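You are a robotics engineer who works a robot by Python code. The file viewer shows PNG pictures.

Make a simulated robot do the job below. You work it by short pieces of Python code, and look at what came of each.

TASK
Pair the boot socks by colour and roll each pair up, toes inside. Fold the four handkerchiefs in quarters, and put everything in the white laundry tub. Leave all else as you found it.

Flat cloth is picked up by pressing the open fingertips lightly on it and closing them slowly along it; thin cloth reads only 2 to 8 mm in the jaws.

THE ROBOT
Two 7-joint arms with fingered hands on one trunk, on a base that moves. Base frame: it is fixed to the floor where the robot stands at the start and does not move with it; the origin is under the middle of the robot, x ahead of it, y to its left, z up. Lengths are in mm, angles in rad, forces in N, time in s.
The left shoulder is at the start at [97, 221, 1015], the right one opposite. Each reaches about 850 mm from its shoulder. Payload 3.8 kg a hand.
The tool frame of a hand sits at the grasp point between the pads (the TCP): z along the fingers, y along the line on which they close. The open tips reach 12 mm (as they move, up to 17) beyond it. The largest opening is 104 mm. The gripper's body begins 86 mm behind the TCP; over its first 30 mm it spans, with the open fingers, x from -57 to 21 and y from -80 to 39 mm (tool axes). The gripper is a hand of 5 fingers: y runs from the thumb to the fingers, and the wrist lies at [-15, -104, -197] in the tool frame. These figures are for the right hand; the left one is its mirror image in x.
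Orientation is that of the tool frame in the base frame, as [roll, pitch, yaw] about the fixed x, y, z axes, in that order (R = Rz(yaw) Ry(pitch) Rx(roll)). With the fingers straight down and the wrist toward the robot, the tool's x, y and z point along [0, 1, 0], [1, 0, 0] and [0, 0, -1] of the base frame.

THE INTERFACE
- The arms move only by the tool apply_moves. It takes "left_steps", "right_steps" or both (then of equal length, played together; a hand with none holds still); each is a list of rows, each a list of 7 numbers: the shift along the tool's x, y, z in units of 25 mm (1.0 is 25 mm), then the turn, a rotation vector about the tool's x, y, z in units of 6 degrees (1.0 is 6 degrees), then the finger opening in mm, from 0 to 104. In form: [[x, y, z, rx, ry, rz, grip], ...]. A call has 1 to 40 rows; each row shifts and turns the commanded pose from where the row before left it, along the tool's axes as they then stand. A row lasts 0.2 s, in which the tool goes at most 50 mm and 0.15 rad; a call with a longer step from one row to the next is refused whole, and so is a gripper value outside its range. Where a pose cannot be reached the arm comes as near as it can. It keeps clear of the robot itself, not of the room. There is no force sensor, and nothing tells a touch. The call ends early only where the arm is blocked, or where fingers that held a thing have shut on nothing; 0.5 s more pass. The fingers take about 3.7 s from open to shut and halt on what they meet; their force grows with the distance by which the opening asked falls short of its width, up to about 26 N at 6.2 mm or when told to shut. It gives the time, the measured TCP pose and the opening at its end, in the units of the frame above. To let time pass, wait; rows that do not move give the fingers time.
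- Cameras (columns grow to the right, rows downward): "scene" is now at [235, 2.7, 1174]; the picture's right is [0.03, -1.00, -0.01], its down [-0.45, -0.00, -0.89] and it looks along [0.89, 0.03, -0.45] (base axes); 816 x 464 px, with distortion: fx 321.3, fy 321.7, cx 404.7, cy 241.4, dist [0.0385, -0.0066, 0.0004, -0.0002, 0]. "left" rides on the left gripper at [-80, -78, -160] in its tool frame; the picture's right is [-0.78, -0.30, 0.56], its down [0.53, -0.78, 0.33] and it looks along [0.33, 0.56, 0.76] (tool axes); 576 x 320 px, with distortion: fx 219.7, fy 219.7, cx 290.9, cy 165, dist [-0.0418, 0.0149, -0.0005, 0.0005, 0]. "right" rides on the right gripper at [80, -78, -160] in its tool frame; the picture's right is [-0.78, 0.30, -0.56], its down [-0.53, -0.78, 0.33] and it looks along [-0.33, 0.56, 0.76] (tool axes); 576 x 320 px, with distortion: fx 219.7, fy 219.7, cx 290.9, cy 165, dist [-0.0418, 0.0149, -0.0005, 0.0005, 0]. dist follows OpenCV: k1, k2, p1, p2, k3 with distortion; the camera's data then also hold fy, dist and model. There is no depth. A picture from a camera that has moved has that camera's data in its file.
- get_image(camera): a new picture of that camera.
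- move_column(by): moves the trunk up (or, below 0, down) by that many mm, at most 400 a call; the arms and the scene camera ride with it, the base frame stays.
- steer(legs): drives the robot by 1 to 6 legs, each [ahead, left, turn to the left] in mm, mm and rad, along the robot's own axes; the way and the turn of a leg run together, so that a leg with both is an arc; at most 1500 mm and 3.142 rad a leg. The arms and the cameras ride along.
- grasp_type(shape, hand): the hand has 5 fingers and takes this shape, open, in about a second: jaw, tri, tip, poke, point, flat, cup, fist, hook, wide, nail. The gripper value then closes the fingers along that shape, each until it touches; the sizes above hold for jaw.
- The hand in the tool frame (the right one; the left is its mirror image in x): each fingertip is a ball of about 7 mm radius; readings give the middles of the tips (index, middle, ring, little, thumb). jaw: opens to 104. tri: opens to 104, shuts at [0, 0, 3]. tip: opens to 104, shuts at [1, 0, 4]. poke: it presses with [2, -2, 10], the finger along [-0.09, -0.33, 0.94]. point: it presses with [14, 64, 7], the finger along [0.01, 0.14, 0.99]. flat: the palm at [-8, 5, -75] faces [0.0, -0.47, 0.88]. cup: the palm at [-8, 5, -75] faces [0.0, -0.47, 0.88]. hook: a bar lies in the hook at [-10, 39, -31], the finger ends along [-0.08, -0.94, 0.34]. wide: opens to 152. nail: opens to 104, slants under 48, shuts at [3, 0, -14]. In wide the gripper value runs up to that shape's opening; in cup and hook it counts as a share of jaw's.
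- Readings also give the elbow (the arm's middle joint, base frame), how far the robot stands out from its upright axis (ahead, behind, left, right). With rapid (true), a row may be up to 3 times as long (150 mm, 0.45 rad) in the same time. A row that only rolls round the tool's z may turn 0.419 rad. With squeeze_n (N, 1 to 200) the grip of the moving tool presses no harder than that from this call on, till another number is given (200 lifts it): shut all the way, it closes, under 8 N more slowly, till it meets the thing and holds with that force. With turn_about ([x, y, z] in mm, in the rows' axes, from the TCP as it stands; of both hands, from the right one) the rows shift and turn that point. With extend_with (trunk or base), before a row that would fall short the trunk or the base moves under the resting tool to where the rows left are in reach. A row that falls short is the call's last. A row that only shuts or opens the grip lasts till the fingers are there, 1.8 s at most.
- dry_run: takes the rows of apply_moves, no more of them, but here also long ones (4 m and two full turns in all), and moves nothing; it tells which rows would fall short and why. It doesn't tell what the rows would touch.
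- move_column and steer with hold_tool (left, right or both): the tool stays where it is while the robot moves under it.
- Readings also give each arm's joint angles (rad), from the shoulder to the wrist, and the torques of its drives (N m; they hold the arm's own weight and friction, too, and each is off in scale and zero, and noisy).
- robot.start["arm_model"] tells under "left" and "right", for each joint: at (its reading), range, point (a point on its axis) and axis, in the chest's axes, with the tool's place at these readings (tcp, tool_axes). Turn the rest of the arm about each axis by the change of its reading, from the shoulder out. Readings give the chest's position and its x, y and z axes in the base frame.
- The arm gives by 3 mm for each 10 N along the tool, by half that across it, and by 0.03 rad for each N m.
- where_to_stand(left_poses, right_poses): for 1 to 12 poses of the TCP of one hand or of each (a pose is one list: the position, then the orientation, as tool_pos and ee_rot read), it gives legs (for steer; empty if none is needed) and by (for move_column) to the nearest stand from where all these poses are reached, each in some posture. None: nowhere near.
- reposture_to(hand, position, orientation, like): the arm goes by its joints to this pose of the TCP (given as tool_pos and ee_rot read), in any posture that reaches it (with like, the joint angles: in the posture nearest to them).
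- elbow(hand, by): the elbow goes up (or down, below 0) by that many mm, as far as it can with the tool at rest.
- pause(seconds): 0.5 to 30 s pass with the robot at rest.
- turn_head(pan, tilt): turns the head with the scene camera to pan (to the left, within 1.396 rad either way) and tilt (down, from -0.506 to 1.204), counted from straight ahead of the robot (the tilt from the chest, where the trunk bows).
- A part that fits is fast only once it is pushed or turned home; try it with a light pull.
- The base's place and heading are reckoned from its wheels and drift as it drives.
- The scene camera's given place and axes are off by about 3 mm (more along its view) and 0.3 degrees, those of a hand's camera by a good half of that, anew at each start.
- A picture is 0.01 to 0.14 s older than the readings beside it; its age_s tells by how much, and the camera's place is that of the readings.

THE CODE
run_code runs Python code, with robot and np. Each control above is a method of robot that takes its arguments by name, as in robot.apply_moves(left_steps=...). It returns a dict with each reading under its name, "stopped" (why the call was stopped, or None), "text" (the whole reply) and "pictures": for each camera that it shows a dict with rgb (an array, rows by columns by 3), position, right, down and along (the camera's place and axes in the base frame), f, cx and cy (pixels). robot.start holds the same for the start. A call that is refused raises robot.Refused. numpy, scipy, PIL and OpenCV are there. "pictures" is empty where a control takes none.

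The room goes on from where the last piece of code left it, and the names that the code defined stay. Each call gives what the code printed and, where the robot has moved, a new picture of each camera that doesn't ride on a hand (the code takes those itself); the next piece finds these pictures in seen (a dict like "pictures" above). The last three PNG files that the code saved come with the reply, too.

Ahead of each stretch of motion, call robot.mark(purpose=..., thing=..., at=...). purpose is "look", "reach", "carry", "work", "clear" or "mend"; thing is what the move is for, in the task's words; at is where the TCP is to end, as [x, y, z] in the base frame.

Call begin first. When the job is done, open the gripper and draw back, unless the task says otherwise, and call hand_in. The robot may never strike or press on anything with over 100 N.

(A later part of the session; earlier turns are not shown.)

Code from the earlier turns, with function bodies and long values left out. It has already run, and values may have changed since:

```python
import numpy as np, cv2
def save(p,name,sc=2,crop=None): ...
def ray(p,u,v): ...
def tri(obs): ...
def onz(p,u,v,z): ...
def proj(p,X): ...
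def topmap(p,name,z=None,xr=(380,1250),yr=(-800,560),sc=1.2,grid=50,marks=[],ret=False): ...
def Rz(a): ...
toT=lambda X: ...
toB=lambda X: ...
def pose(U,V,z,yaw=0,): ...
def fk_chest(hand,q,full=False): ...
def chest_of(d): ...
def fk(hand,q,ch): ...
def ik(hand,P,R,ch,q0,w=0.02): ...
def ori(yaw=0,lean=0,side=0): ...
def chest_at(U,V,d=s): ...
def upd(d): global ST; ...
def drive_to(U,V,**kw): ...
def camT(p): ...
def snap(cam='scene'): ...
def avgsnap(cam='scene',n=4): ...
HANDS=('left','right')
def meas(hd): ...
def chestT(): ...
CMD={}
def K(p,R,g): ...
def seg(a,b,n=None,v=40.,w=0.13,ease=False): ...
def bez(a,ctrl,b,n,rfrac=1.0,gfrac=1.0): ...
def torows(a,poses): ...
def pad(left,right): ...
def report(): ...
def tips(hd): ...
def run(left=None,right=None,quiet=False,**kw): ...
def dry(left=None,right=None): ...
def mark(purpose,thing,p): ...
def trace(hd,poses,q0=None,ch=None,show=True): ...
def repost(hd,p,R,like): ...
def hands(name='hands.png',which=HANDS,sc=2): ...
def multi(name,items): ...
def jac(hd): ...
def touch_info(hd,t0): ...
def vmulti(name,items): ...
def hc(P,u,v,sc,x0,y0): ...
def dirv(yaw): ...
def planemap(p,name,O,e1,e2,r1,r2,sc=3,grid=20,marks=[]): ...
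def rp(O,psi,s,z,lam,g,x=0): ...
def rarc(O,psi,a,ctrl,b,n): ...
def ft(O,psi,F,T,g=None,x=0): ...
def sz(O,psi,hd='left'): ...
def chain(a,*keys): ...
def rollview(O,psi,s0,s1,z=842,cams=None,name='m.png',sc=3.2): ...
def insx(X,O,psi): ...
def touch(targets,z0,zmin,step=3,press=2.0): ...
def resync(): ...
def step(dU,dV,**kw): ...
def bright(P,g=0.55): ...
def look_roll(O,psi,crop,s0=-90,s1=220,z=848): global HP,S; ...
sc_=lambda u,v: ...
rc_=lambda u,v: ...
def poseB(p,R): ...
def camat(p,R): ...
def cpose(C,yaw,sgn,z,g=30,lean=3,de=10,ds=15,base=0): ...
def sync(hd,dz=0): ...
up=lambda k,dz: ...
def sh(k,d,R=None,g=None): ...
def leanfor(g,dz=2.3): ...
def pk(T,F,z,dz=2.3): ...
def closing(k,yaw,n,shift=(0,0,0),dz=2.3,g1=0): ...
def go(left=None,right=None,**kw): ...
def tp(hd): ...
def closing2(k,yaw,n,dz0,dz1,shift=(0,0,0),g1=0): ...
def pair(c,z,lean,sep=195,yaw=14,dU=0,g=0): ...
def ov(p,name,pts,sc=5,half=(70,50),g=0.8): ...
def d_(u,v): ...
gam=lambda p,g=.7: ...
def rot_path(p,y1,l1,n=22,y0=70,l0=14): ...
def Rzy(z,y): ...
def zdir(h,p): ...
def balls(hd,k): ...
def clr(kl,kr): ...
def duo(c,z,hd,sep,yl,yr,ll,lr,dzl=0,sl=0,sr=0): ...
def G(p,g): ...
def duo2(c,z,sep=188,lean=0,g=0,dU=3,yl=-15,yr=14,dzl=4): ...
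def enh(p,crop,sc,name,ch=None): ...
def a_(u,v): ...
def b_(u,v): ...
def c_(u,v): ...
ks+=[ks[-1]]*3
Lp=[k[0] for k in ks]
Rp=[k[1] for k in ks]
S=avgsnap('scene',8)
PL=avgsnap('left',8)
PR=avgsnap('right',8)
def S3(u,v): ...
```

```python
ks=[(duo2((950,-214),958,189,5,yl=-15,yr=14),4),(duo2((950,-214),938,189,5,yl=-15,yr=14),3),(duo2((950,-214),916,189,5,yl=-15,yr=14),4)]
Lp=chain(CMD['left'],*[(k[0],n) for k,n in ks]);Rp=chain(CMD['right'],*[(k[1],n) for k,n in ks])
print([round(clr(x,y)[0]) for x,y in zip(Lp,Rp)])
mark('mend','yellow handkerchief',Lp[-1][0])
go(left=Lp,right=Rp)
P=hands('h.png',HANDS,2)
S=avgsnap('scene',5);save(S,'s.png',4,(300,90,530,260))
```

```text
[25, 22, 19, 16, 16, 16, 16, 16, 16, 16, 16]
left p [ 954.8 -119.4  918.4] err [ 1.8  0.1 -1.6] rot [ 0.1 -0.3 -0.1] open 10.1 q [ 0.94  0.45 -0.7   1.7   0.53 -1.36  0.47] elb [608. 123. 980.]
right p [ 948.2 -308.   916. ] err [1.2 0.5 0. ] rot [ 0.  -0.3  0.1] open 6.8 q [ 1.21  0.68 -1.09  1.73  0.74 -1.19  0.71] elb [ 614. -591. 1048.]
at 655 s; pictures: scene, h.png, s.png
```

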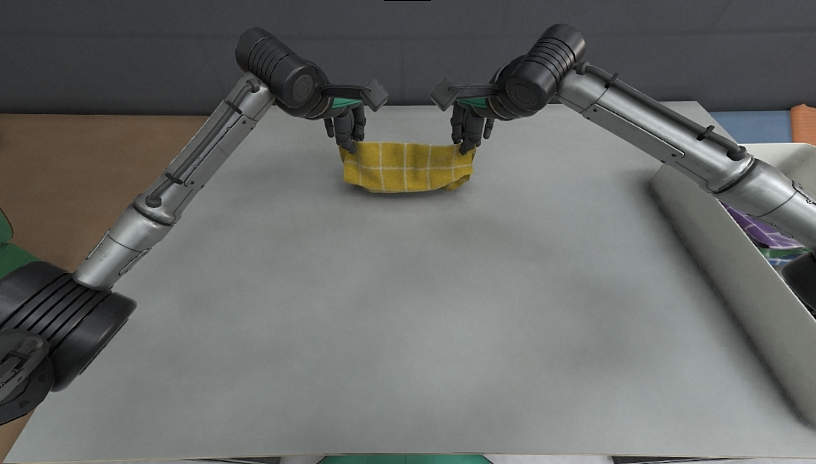

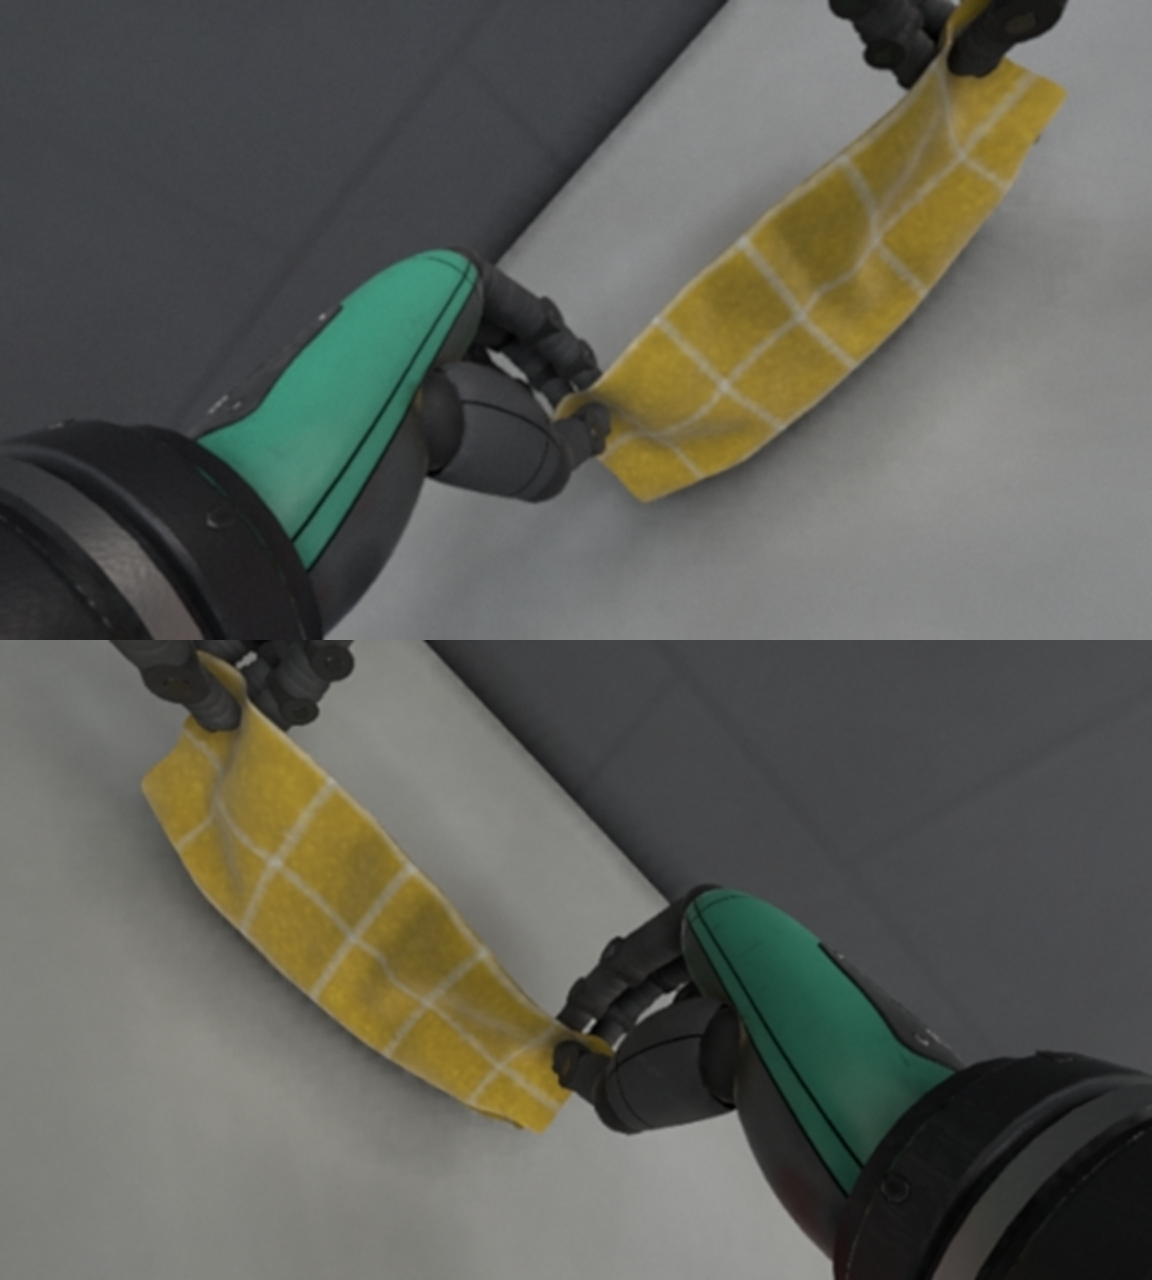

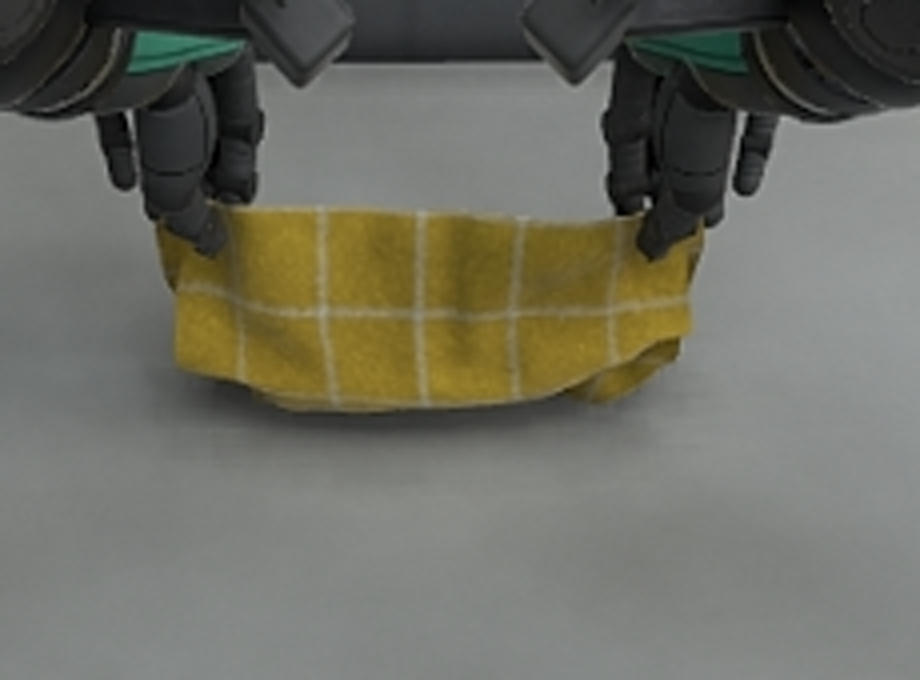

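```python
ks=[(duo2((1020,-212),900,190,0,yl=-15,yr=14),6)]
Lp=chain(CMD['left'],*[(k[0],n) for k,n in ks]);Rp=chain(CMD['right'],*[(k[1],n) for k,n in ks])
mark('mend','yellow handkerchief',Lp[-1][0])
go(left=Lp,right=Rp)
P=hands('h.png',HANDS,2)
S=avgsnap('scene',5);save(S,'s.png',4,(300,90,530,260))
```

```text
left p [1024.9 -117.1  902.4] err [ 1.9 -0.1 -1.6] rot [ 0.  -0.3 -0.4] open 10.1 q [ 1.12  0.28 -0.71  1.23  0.59 -1.28  0.29] elb [ 648.   77. 1013.]
right p [1018.1 -306.6  900.9] err [1.1 0.4 0.9] rot [ 0.1 -0.1  0.3] open 6.8 q [ 1.32  0.46 -1.11  1.27  0.87 -1.14  0.49] elb [ 652. -535. 1061.]
at 657 s; pictures: scene, h.png, s.png
```

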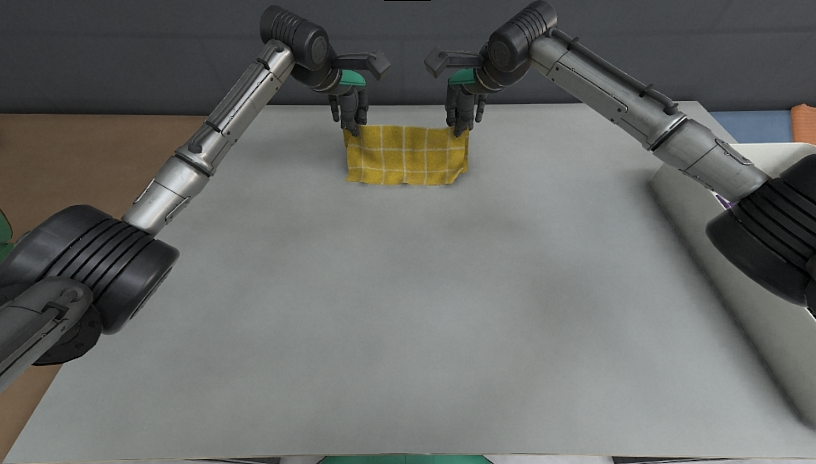

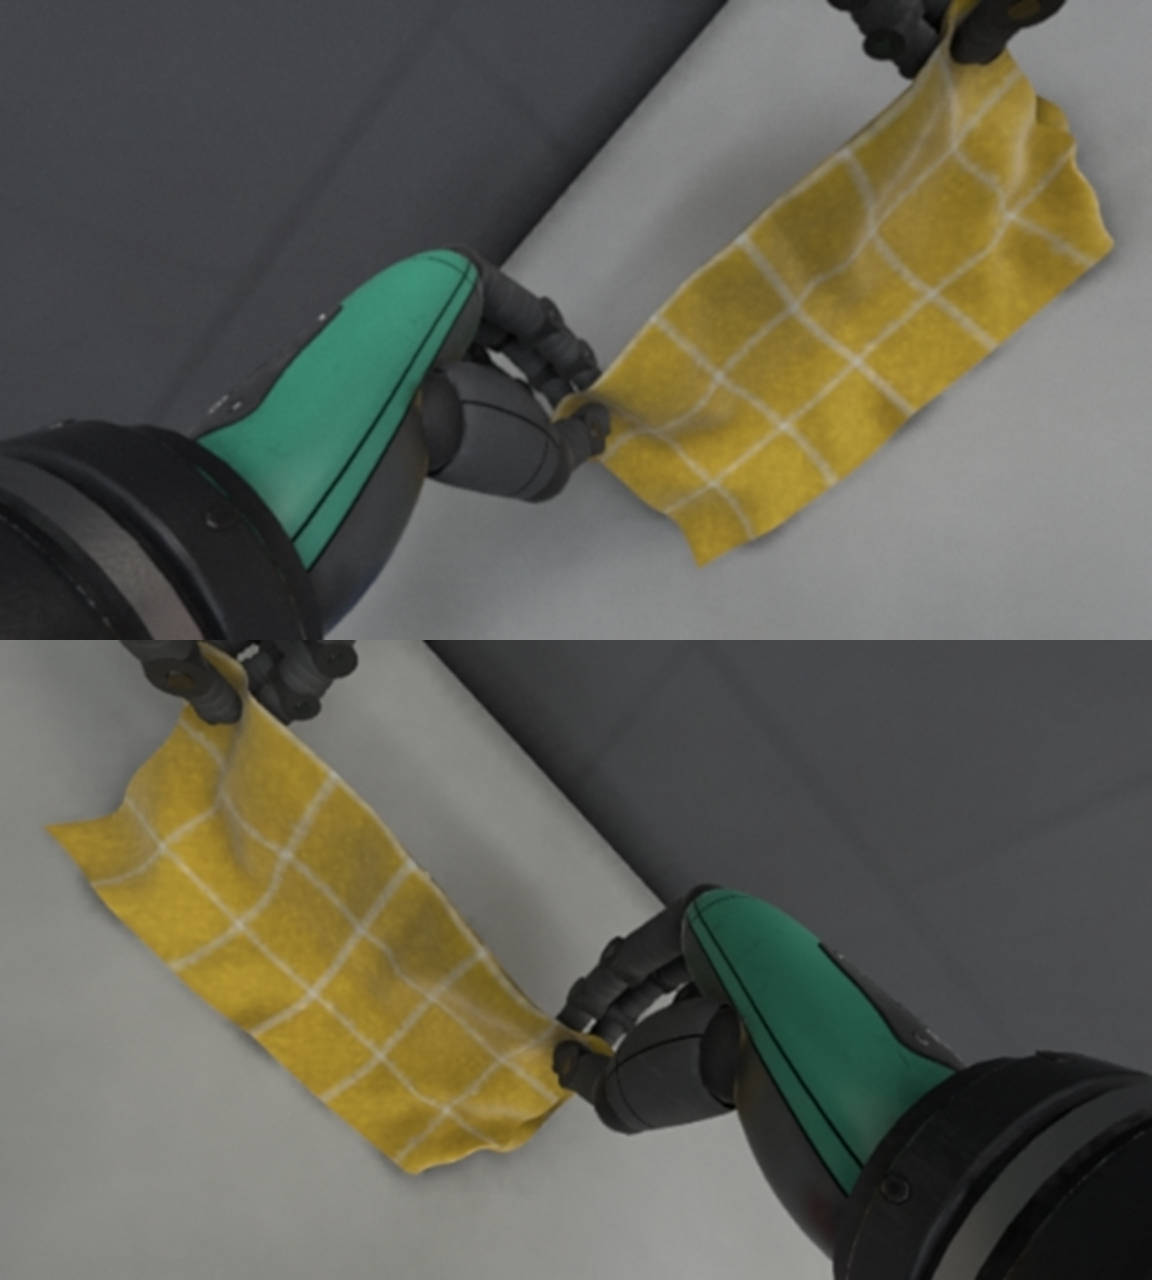

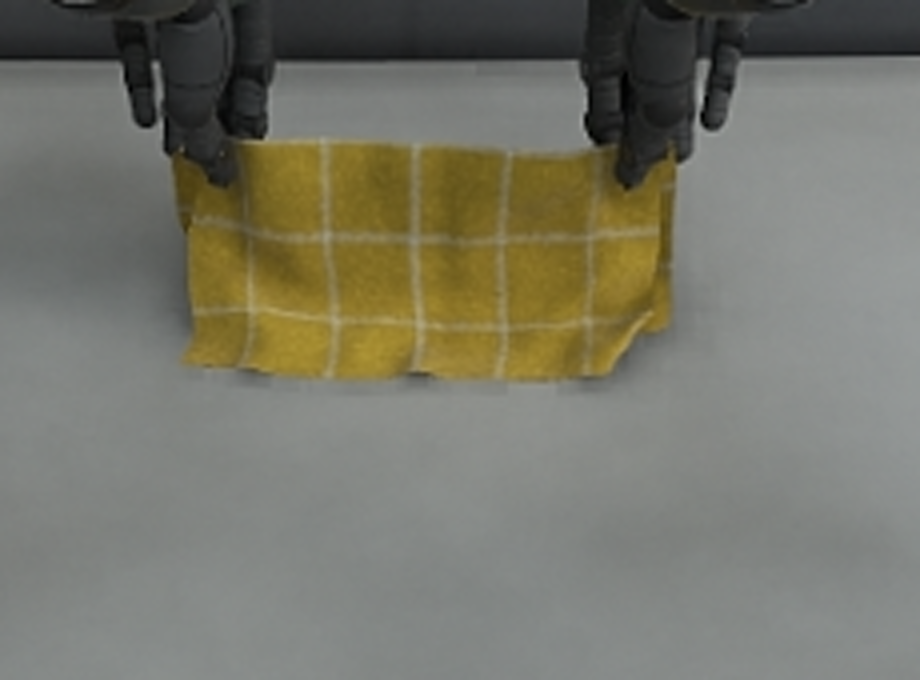

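```python
S=avgsnap('scene',10);PL=avgsnap('left',8);PR=avgsnap('right',8)
enh(S,(425,135,485,195),15,'e1.png')
enh(PL,(480,20,576,150),8,'e2.png')
enh(PR,(180,195,310,285),8,'e3.png')
def S4(u,v):return (S,300+u/4,90+v/4)
for nm,obs in [('nb',[S4(610,375),(PL,1112/2,243/2),(PR,415/2,(1173-640)/2)]),
               ('ns',[S4(653,312),(PL,1073/2,145/2),(PR,500/2,(1150-640)/2)]),
               ('x',[S4(588,322),(PL,1010/2,215/2),(PR,447/2,(1110-640)/2)]),
               ('mid',[S4(421,374),(PL,912/2,413/2),(PR,252/2,(1035-640)/2)]),
               ('farc',[S4(668,328),(PL,1062/2,112/2)])]:
    X,e=tri(obs);print(nm,X.round(),e)
```

```text
nb [ 952. -304.  834.] [0.9, 1.7, 2.0]
ns [ 983. -327.  847.] [0.6, 1.9, 1.6]
x [ 981. -295.  843.] [0.9, 1.8, 1.7]
mid [ 953. -210.  835.] [1.5, 0.5, 1.7]
farc [ 997. -344.  831.] [7.7, 7.7]
at 657 s; pictures: e1.png, e2.png, e3.png
```

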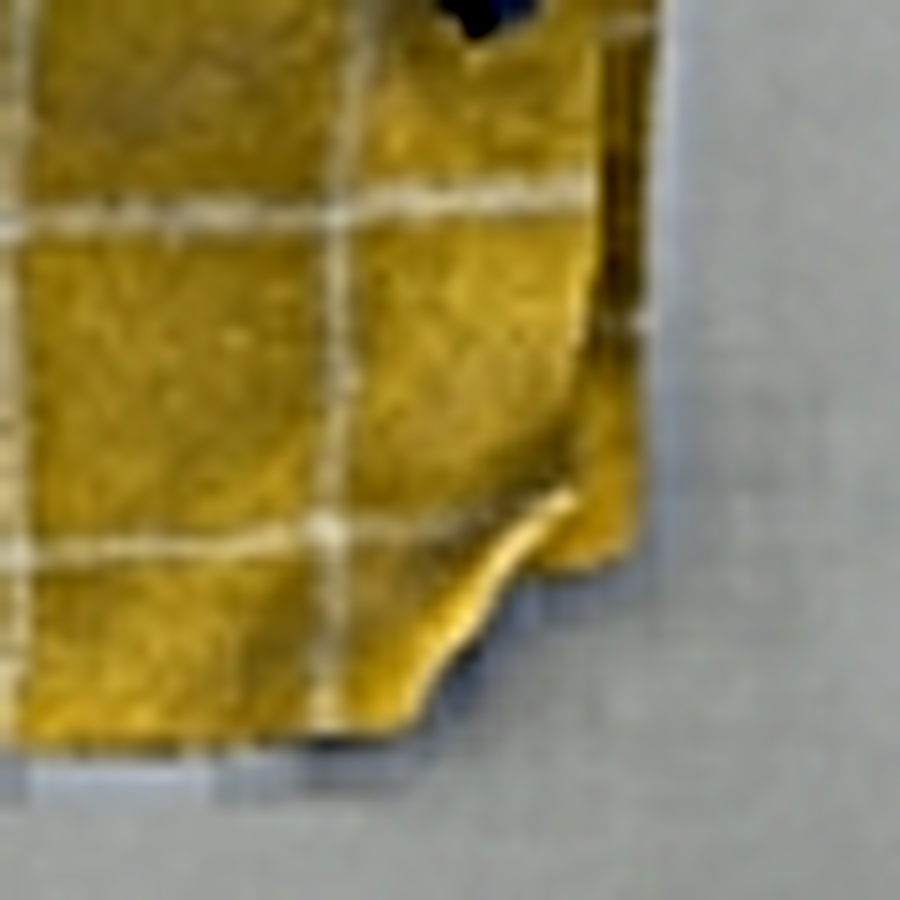

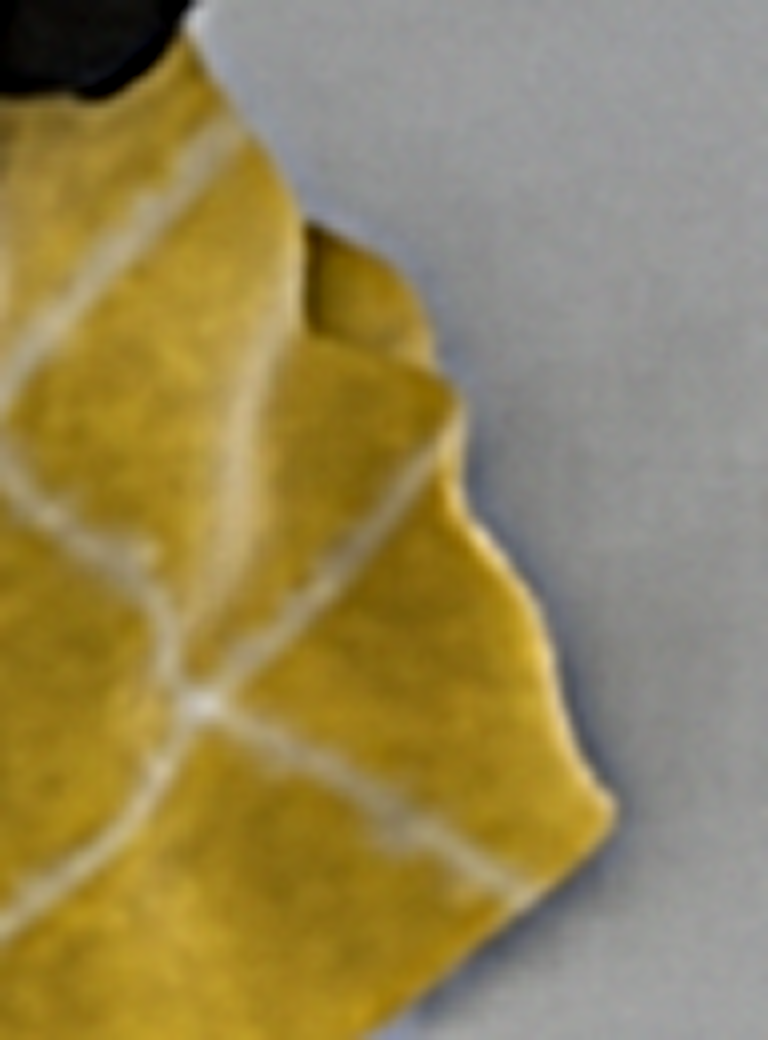

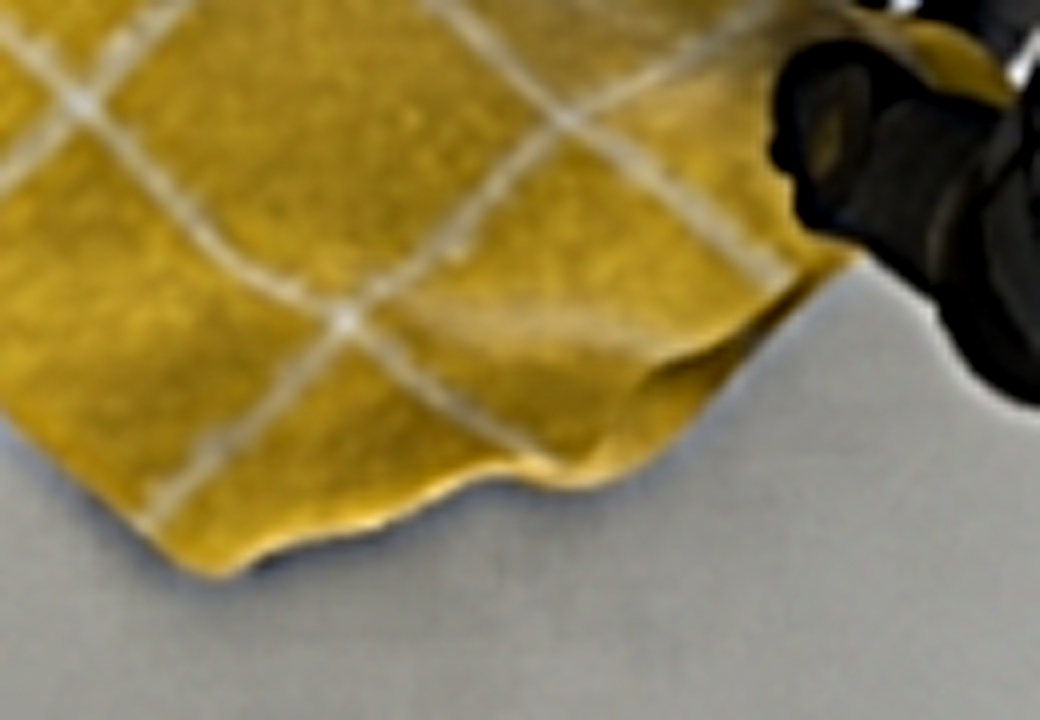

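```python
k1=duo2((1042,-165),897,190,0,yl=-15,yr=14)
A=k1[0];B=K(A[0]+np.array([-16,-184,42.]),ori(14,0,-8),0)
print(np.linalg.norm(A[0]-B[0]),clr(A,B))
Lp=chain(CMD['left'],(k1[0],5));Rp=chain(CMD['right'],(k1[1],5))
mark('mend','yellow handkerchief',Rp[-1][0])
go(left=Lp,right=Rp)
P=hands('h.png',HANDS,2)
S=avgsnap('scene',5);save(S,'s.png',4,(280,90,510,260))
```

```text
189.40960904874916 (np.float64(-5.303523261822775), 0, 0)
left p [1047.4  -70.5  899.7] err [ 2.4 -0.5 -1.3] rot [-0.  -0.4 -0.3] open 10.1 q [ 1.16  0.33 -0.69  1.12  0.67 -1.21  0.18] elb [ 650.   90. 1025.]
right p [1039.7 -259.   897.6] err [0.7 1.  0.6] rot [ 0.1 -0.2  0.3] open 6.8 q [ 1.37  0.28 -1.13  1.06  0.83 -1.1   0.48] elb [ 670. -483. 1068.]
at 658 s; pictures: scene, h.png, s.png
```

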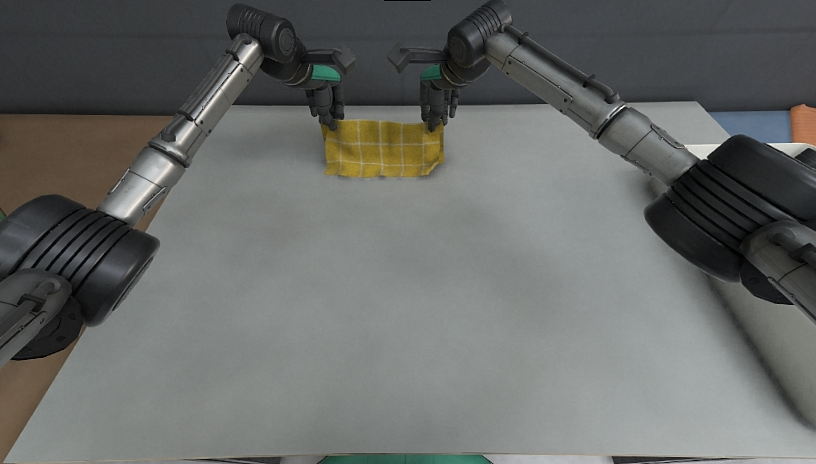

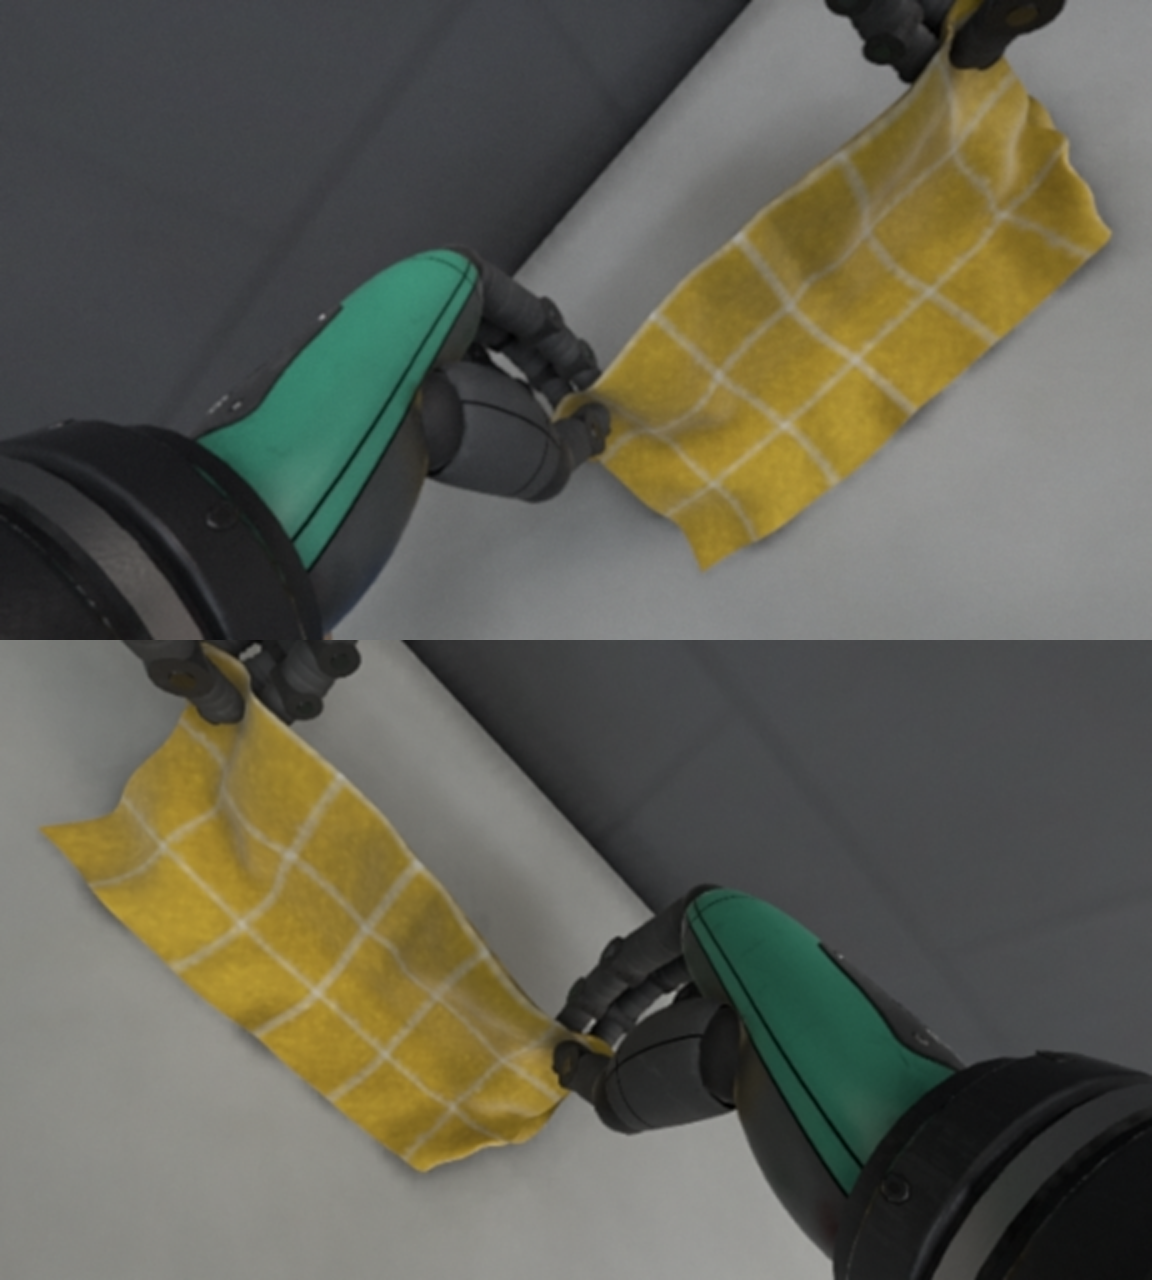

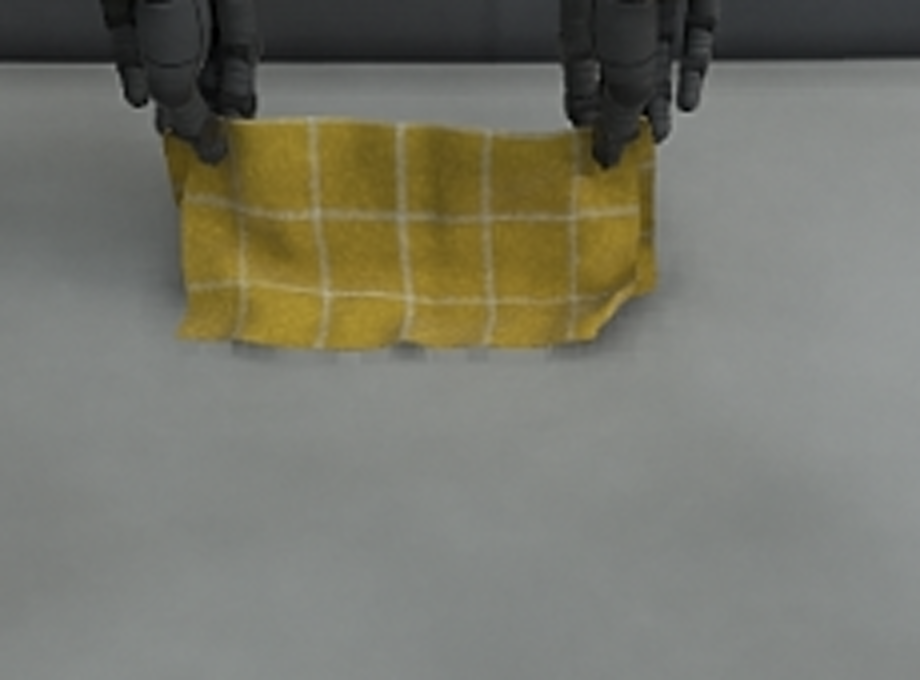

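```python
A=K((1042,-80,901),ori(-15,0),0);B=K(A[0]+np.array([-8,-180,56.]),ori(18,0,0),0)
print(np.linalg.norm(A[0]-B[0]),clr(A,B))
mark('mend','yellow handkerchief',B[0])
go(left=chain(CMD['left'],(A,6)),right=chain(CMD['right'],(B,6)))
P=hands('h.png',HANDS,2)
S=avgsnap('scene',5);save(S,'s.png',4,(280,60,510,230))
```

```text
188.67962264113208 (np.float64(27.023571031159022), 0, 0)
left p [1043.5  -80.4  899.7] err [ 1.5 -0.4 -1.3] rot [ 0.  -0.3 -0.3] open 10.1 q [ 1.15  0.32 -0.7   1.14  0.65 -1.22  0.2 ] elb [ 650.   87. 1023.]
right p [1034.1 -259.2  957.5] err [0.1 0.8 0.5] rot [ 0.1 -0.3  0.3] open 6.8 q [ 1.44  0.3  -1.07  1.12  0.91 -1.2   0.39] elb [ 674. -491. 1089.]
at 660 s; pictures: scene, h.png, s.png
```

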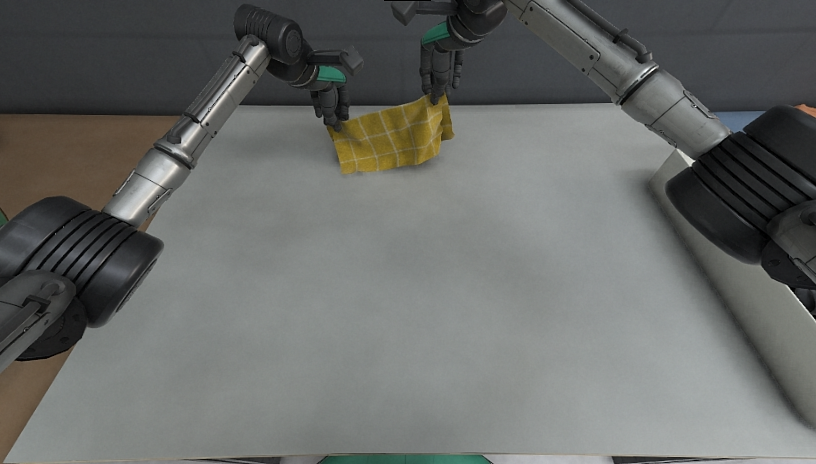

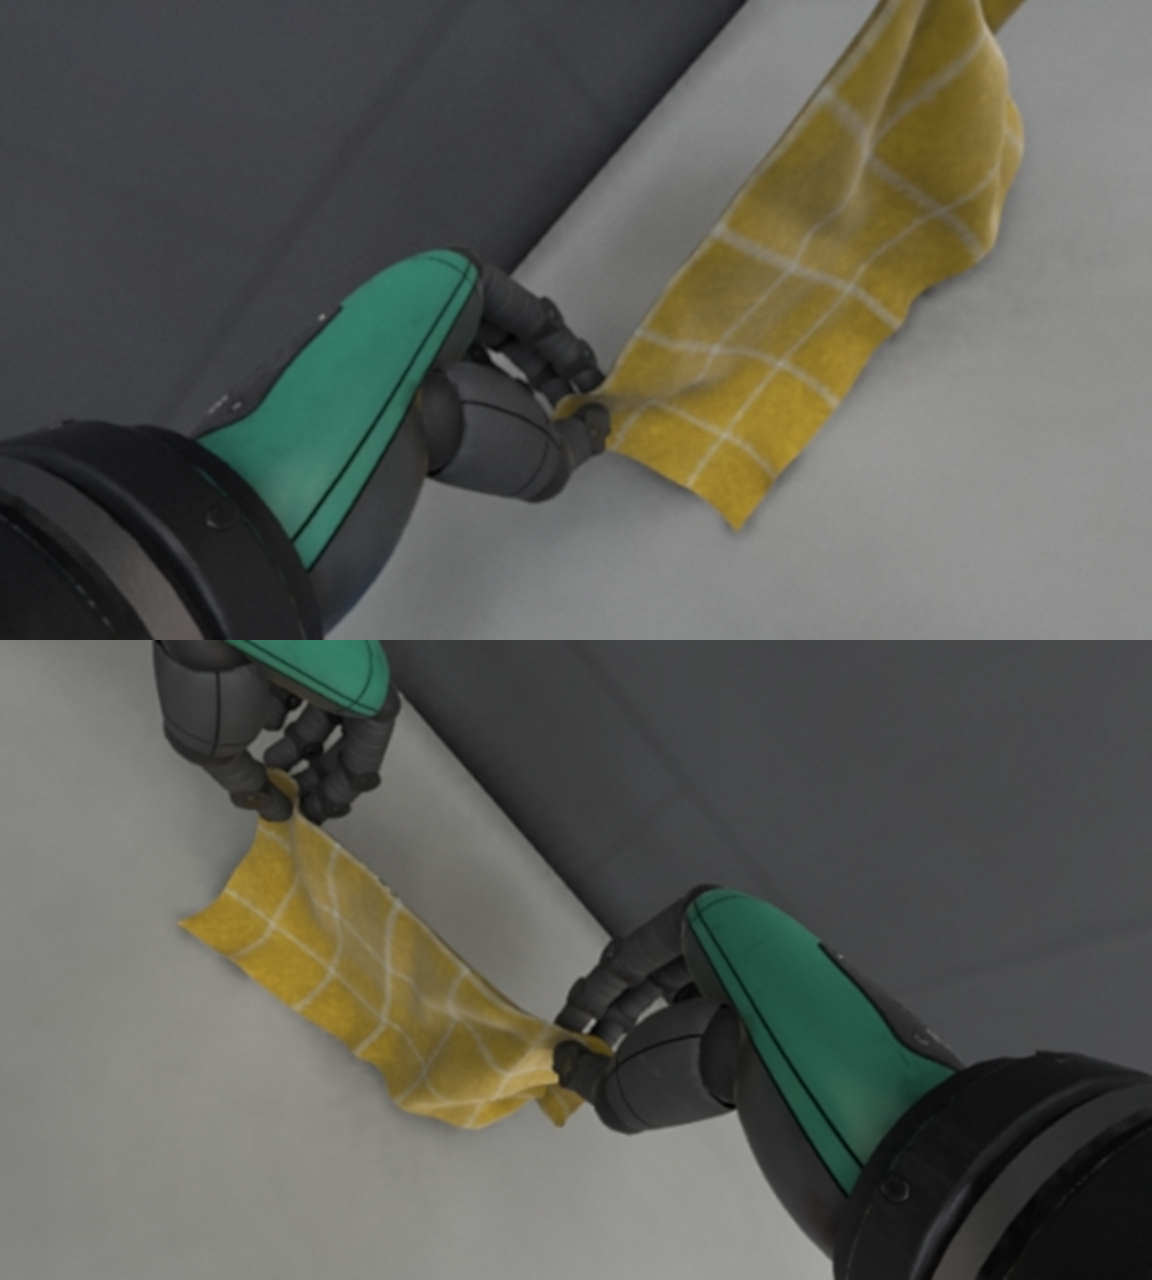

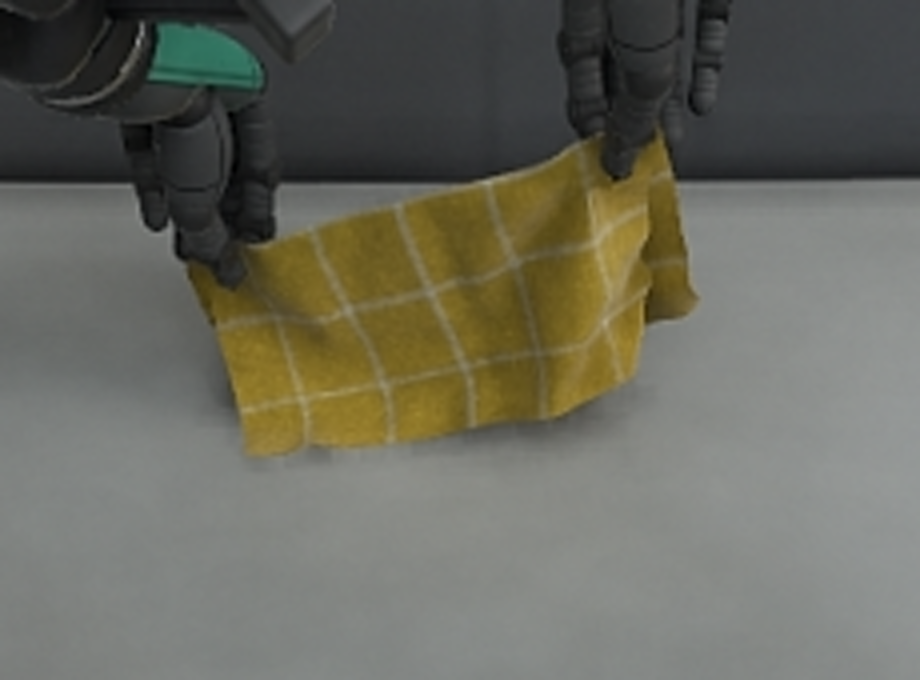

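```python
ks=[(duo2((1022,-178),962,189,6,yl=-14,yr=14),4),(duo2((962,-210),960,191,14,yl=-13,yr=12),4)]
Lp=chain(CMD['left'],*[(k[0],n) for k,n in ks]);Rp=chain(CMD['right'],*[(k[1],n) for k,n in ks])
print([round(clr(x,y)[0]) for x,y in zip(Lp,Rp)])
mark('work','yellow handkerchief',Lp[-1][0])
go(left=Lp,right=Rp)
P=hands('h.png',HANDS,2)
S=avgsnap('scene',5);save(S,'s.png',4,(300,70,530,240))
```

```text
[20, 16, 15, 16, 17, 19, 20, 21]
left p [ 965.4 -114.9  963.2] err [ 0.4 -0.4 -0.8] rot [-0.1 -0.4  0. ] open 10.1 q [ 0.93  0.48 -0.66  1.79  0.46 -1.31  0.53] elb [605. 133. 983.]
right p [ 959.1 -304.6  961. ] err [0.1 0.9 1. ] rot [ 0.2 -0.3  0.3] open 6.8 q [ 1.23  0.71 -1.07  1.81  0.64 -1.16  0.81] elb [ 611. -599. 1056.]
at 663 s; pictures: scene, h.png, s.png
```

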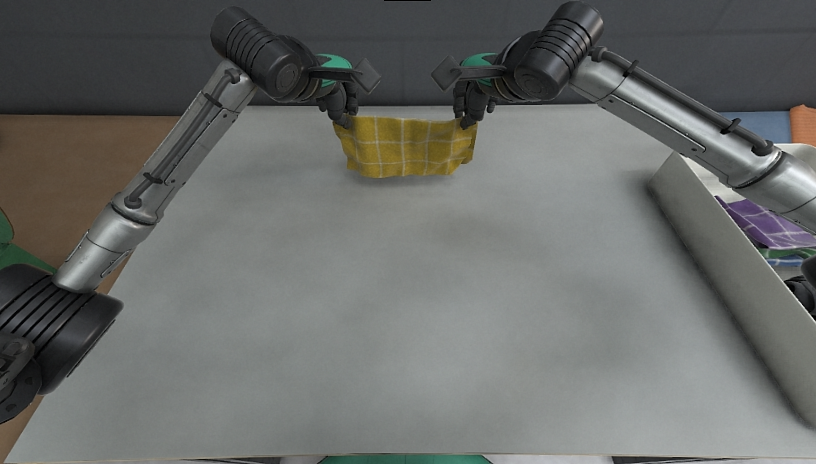

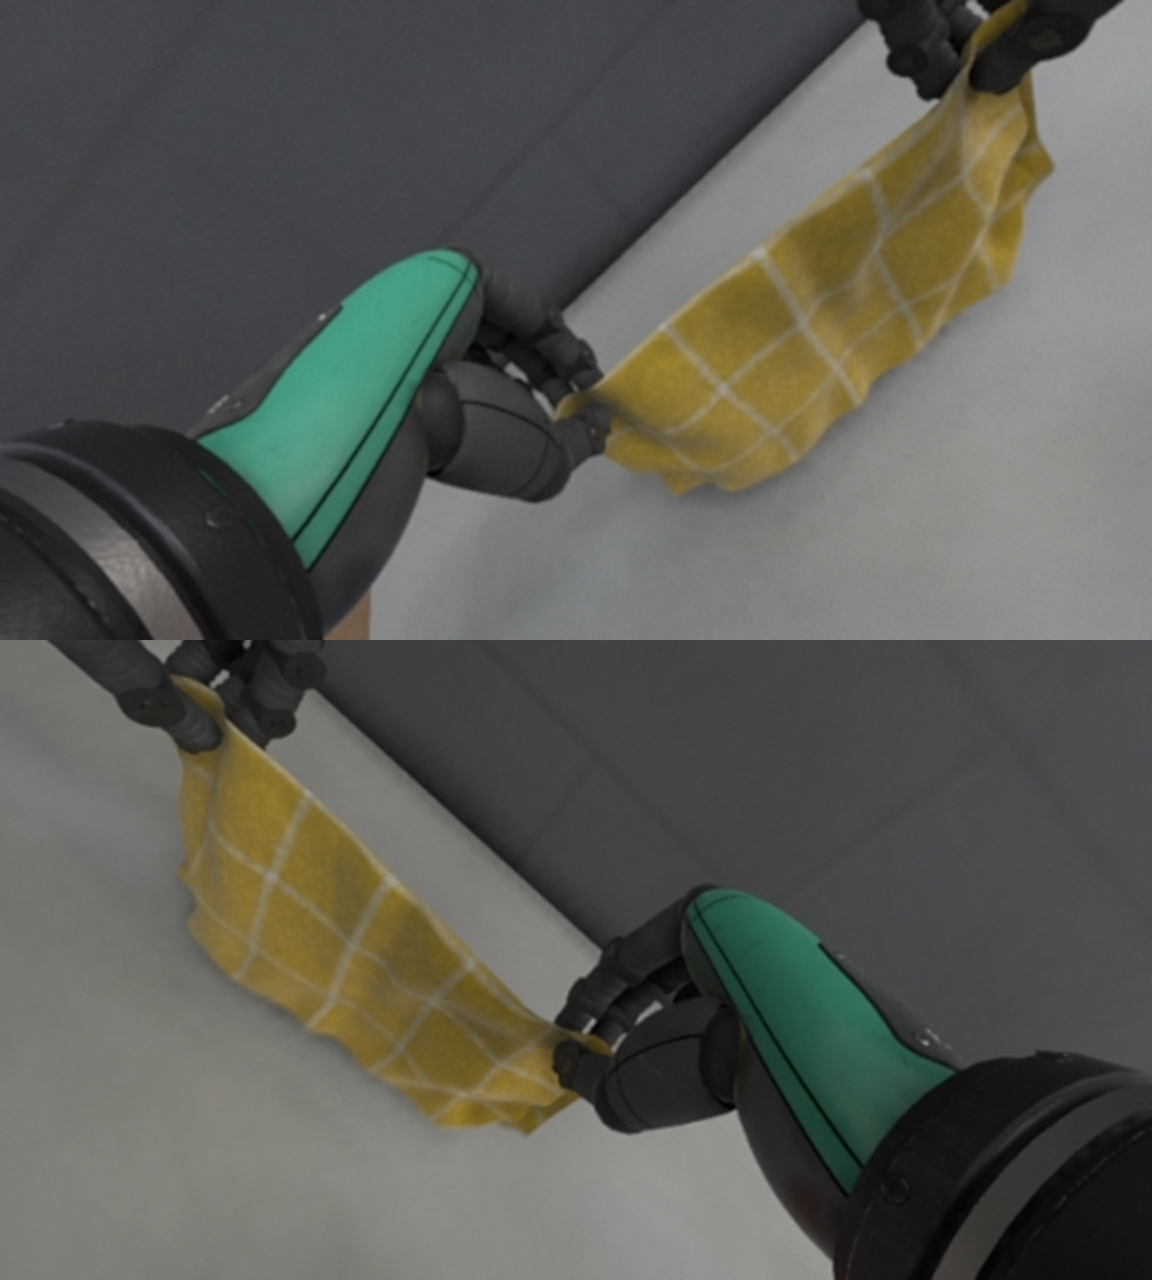

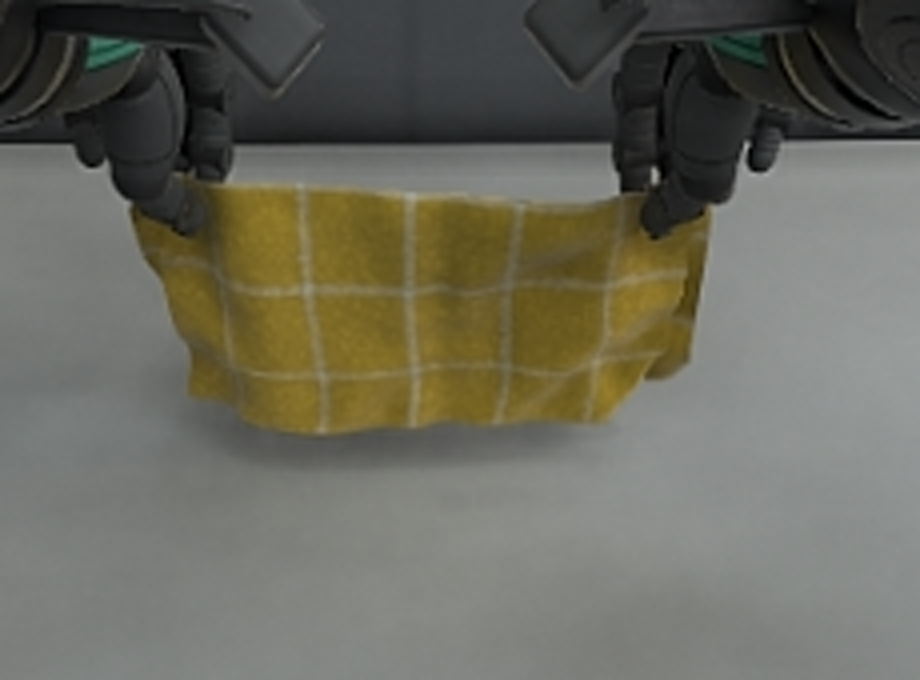

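```python
kk=[((958,-212),932,18,3),((925,-213),901,24,3),((870,-214),872,30,4),((805,-214),848,34,5)]
ks=[(duo2(c,z,191,l,yl=-13,yr=12),n) for c,z,l,n in kk]
Lp=chain(CMD['left'],*[(k[0],n) for k,n in ks]);Rp=chain(CMD['right'],*[(k[1],n) for k,n in ks])
print([round(clr(x,y)[0]) for x,y in zip(Lp,Rp)])
mark('work','yellow handkerchief',Lp[-1][0])
go(left=Lp,right=Rp)
P=hands('h.png',HANDS,2)
S=avgsnap('scene',5);save(S,'s.png',4,(300,130,530,300))
```

```text
[22, 24, 25, 27, 29, 31, 32, 34, 35, 36, 37, 37, 38, 38, 39]
left p [ 809.3 -117.6  849.9] err [ 1.3  0.9 -2.1] rot [ 0.   0.1 -0.1] open 10.1 q [ 0.12  0.74 -0.67  2.31 -0.39 -0.87  1.  ] elb [417. 197. 923.]
right p [ 802.8 -309.3  848. ] err [0.8 0.2 0. ] rot [-0.1 -0.2  0.2] open 6.5 q [ 0.59  1.02 -1.18  2.32 -0.46 -1.01  1.44] elb [ 479. -663.  999.]
at 667 s; pictures: scene, h.png, s.png
```

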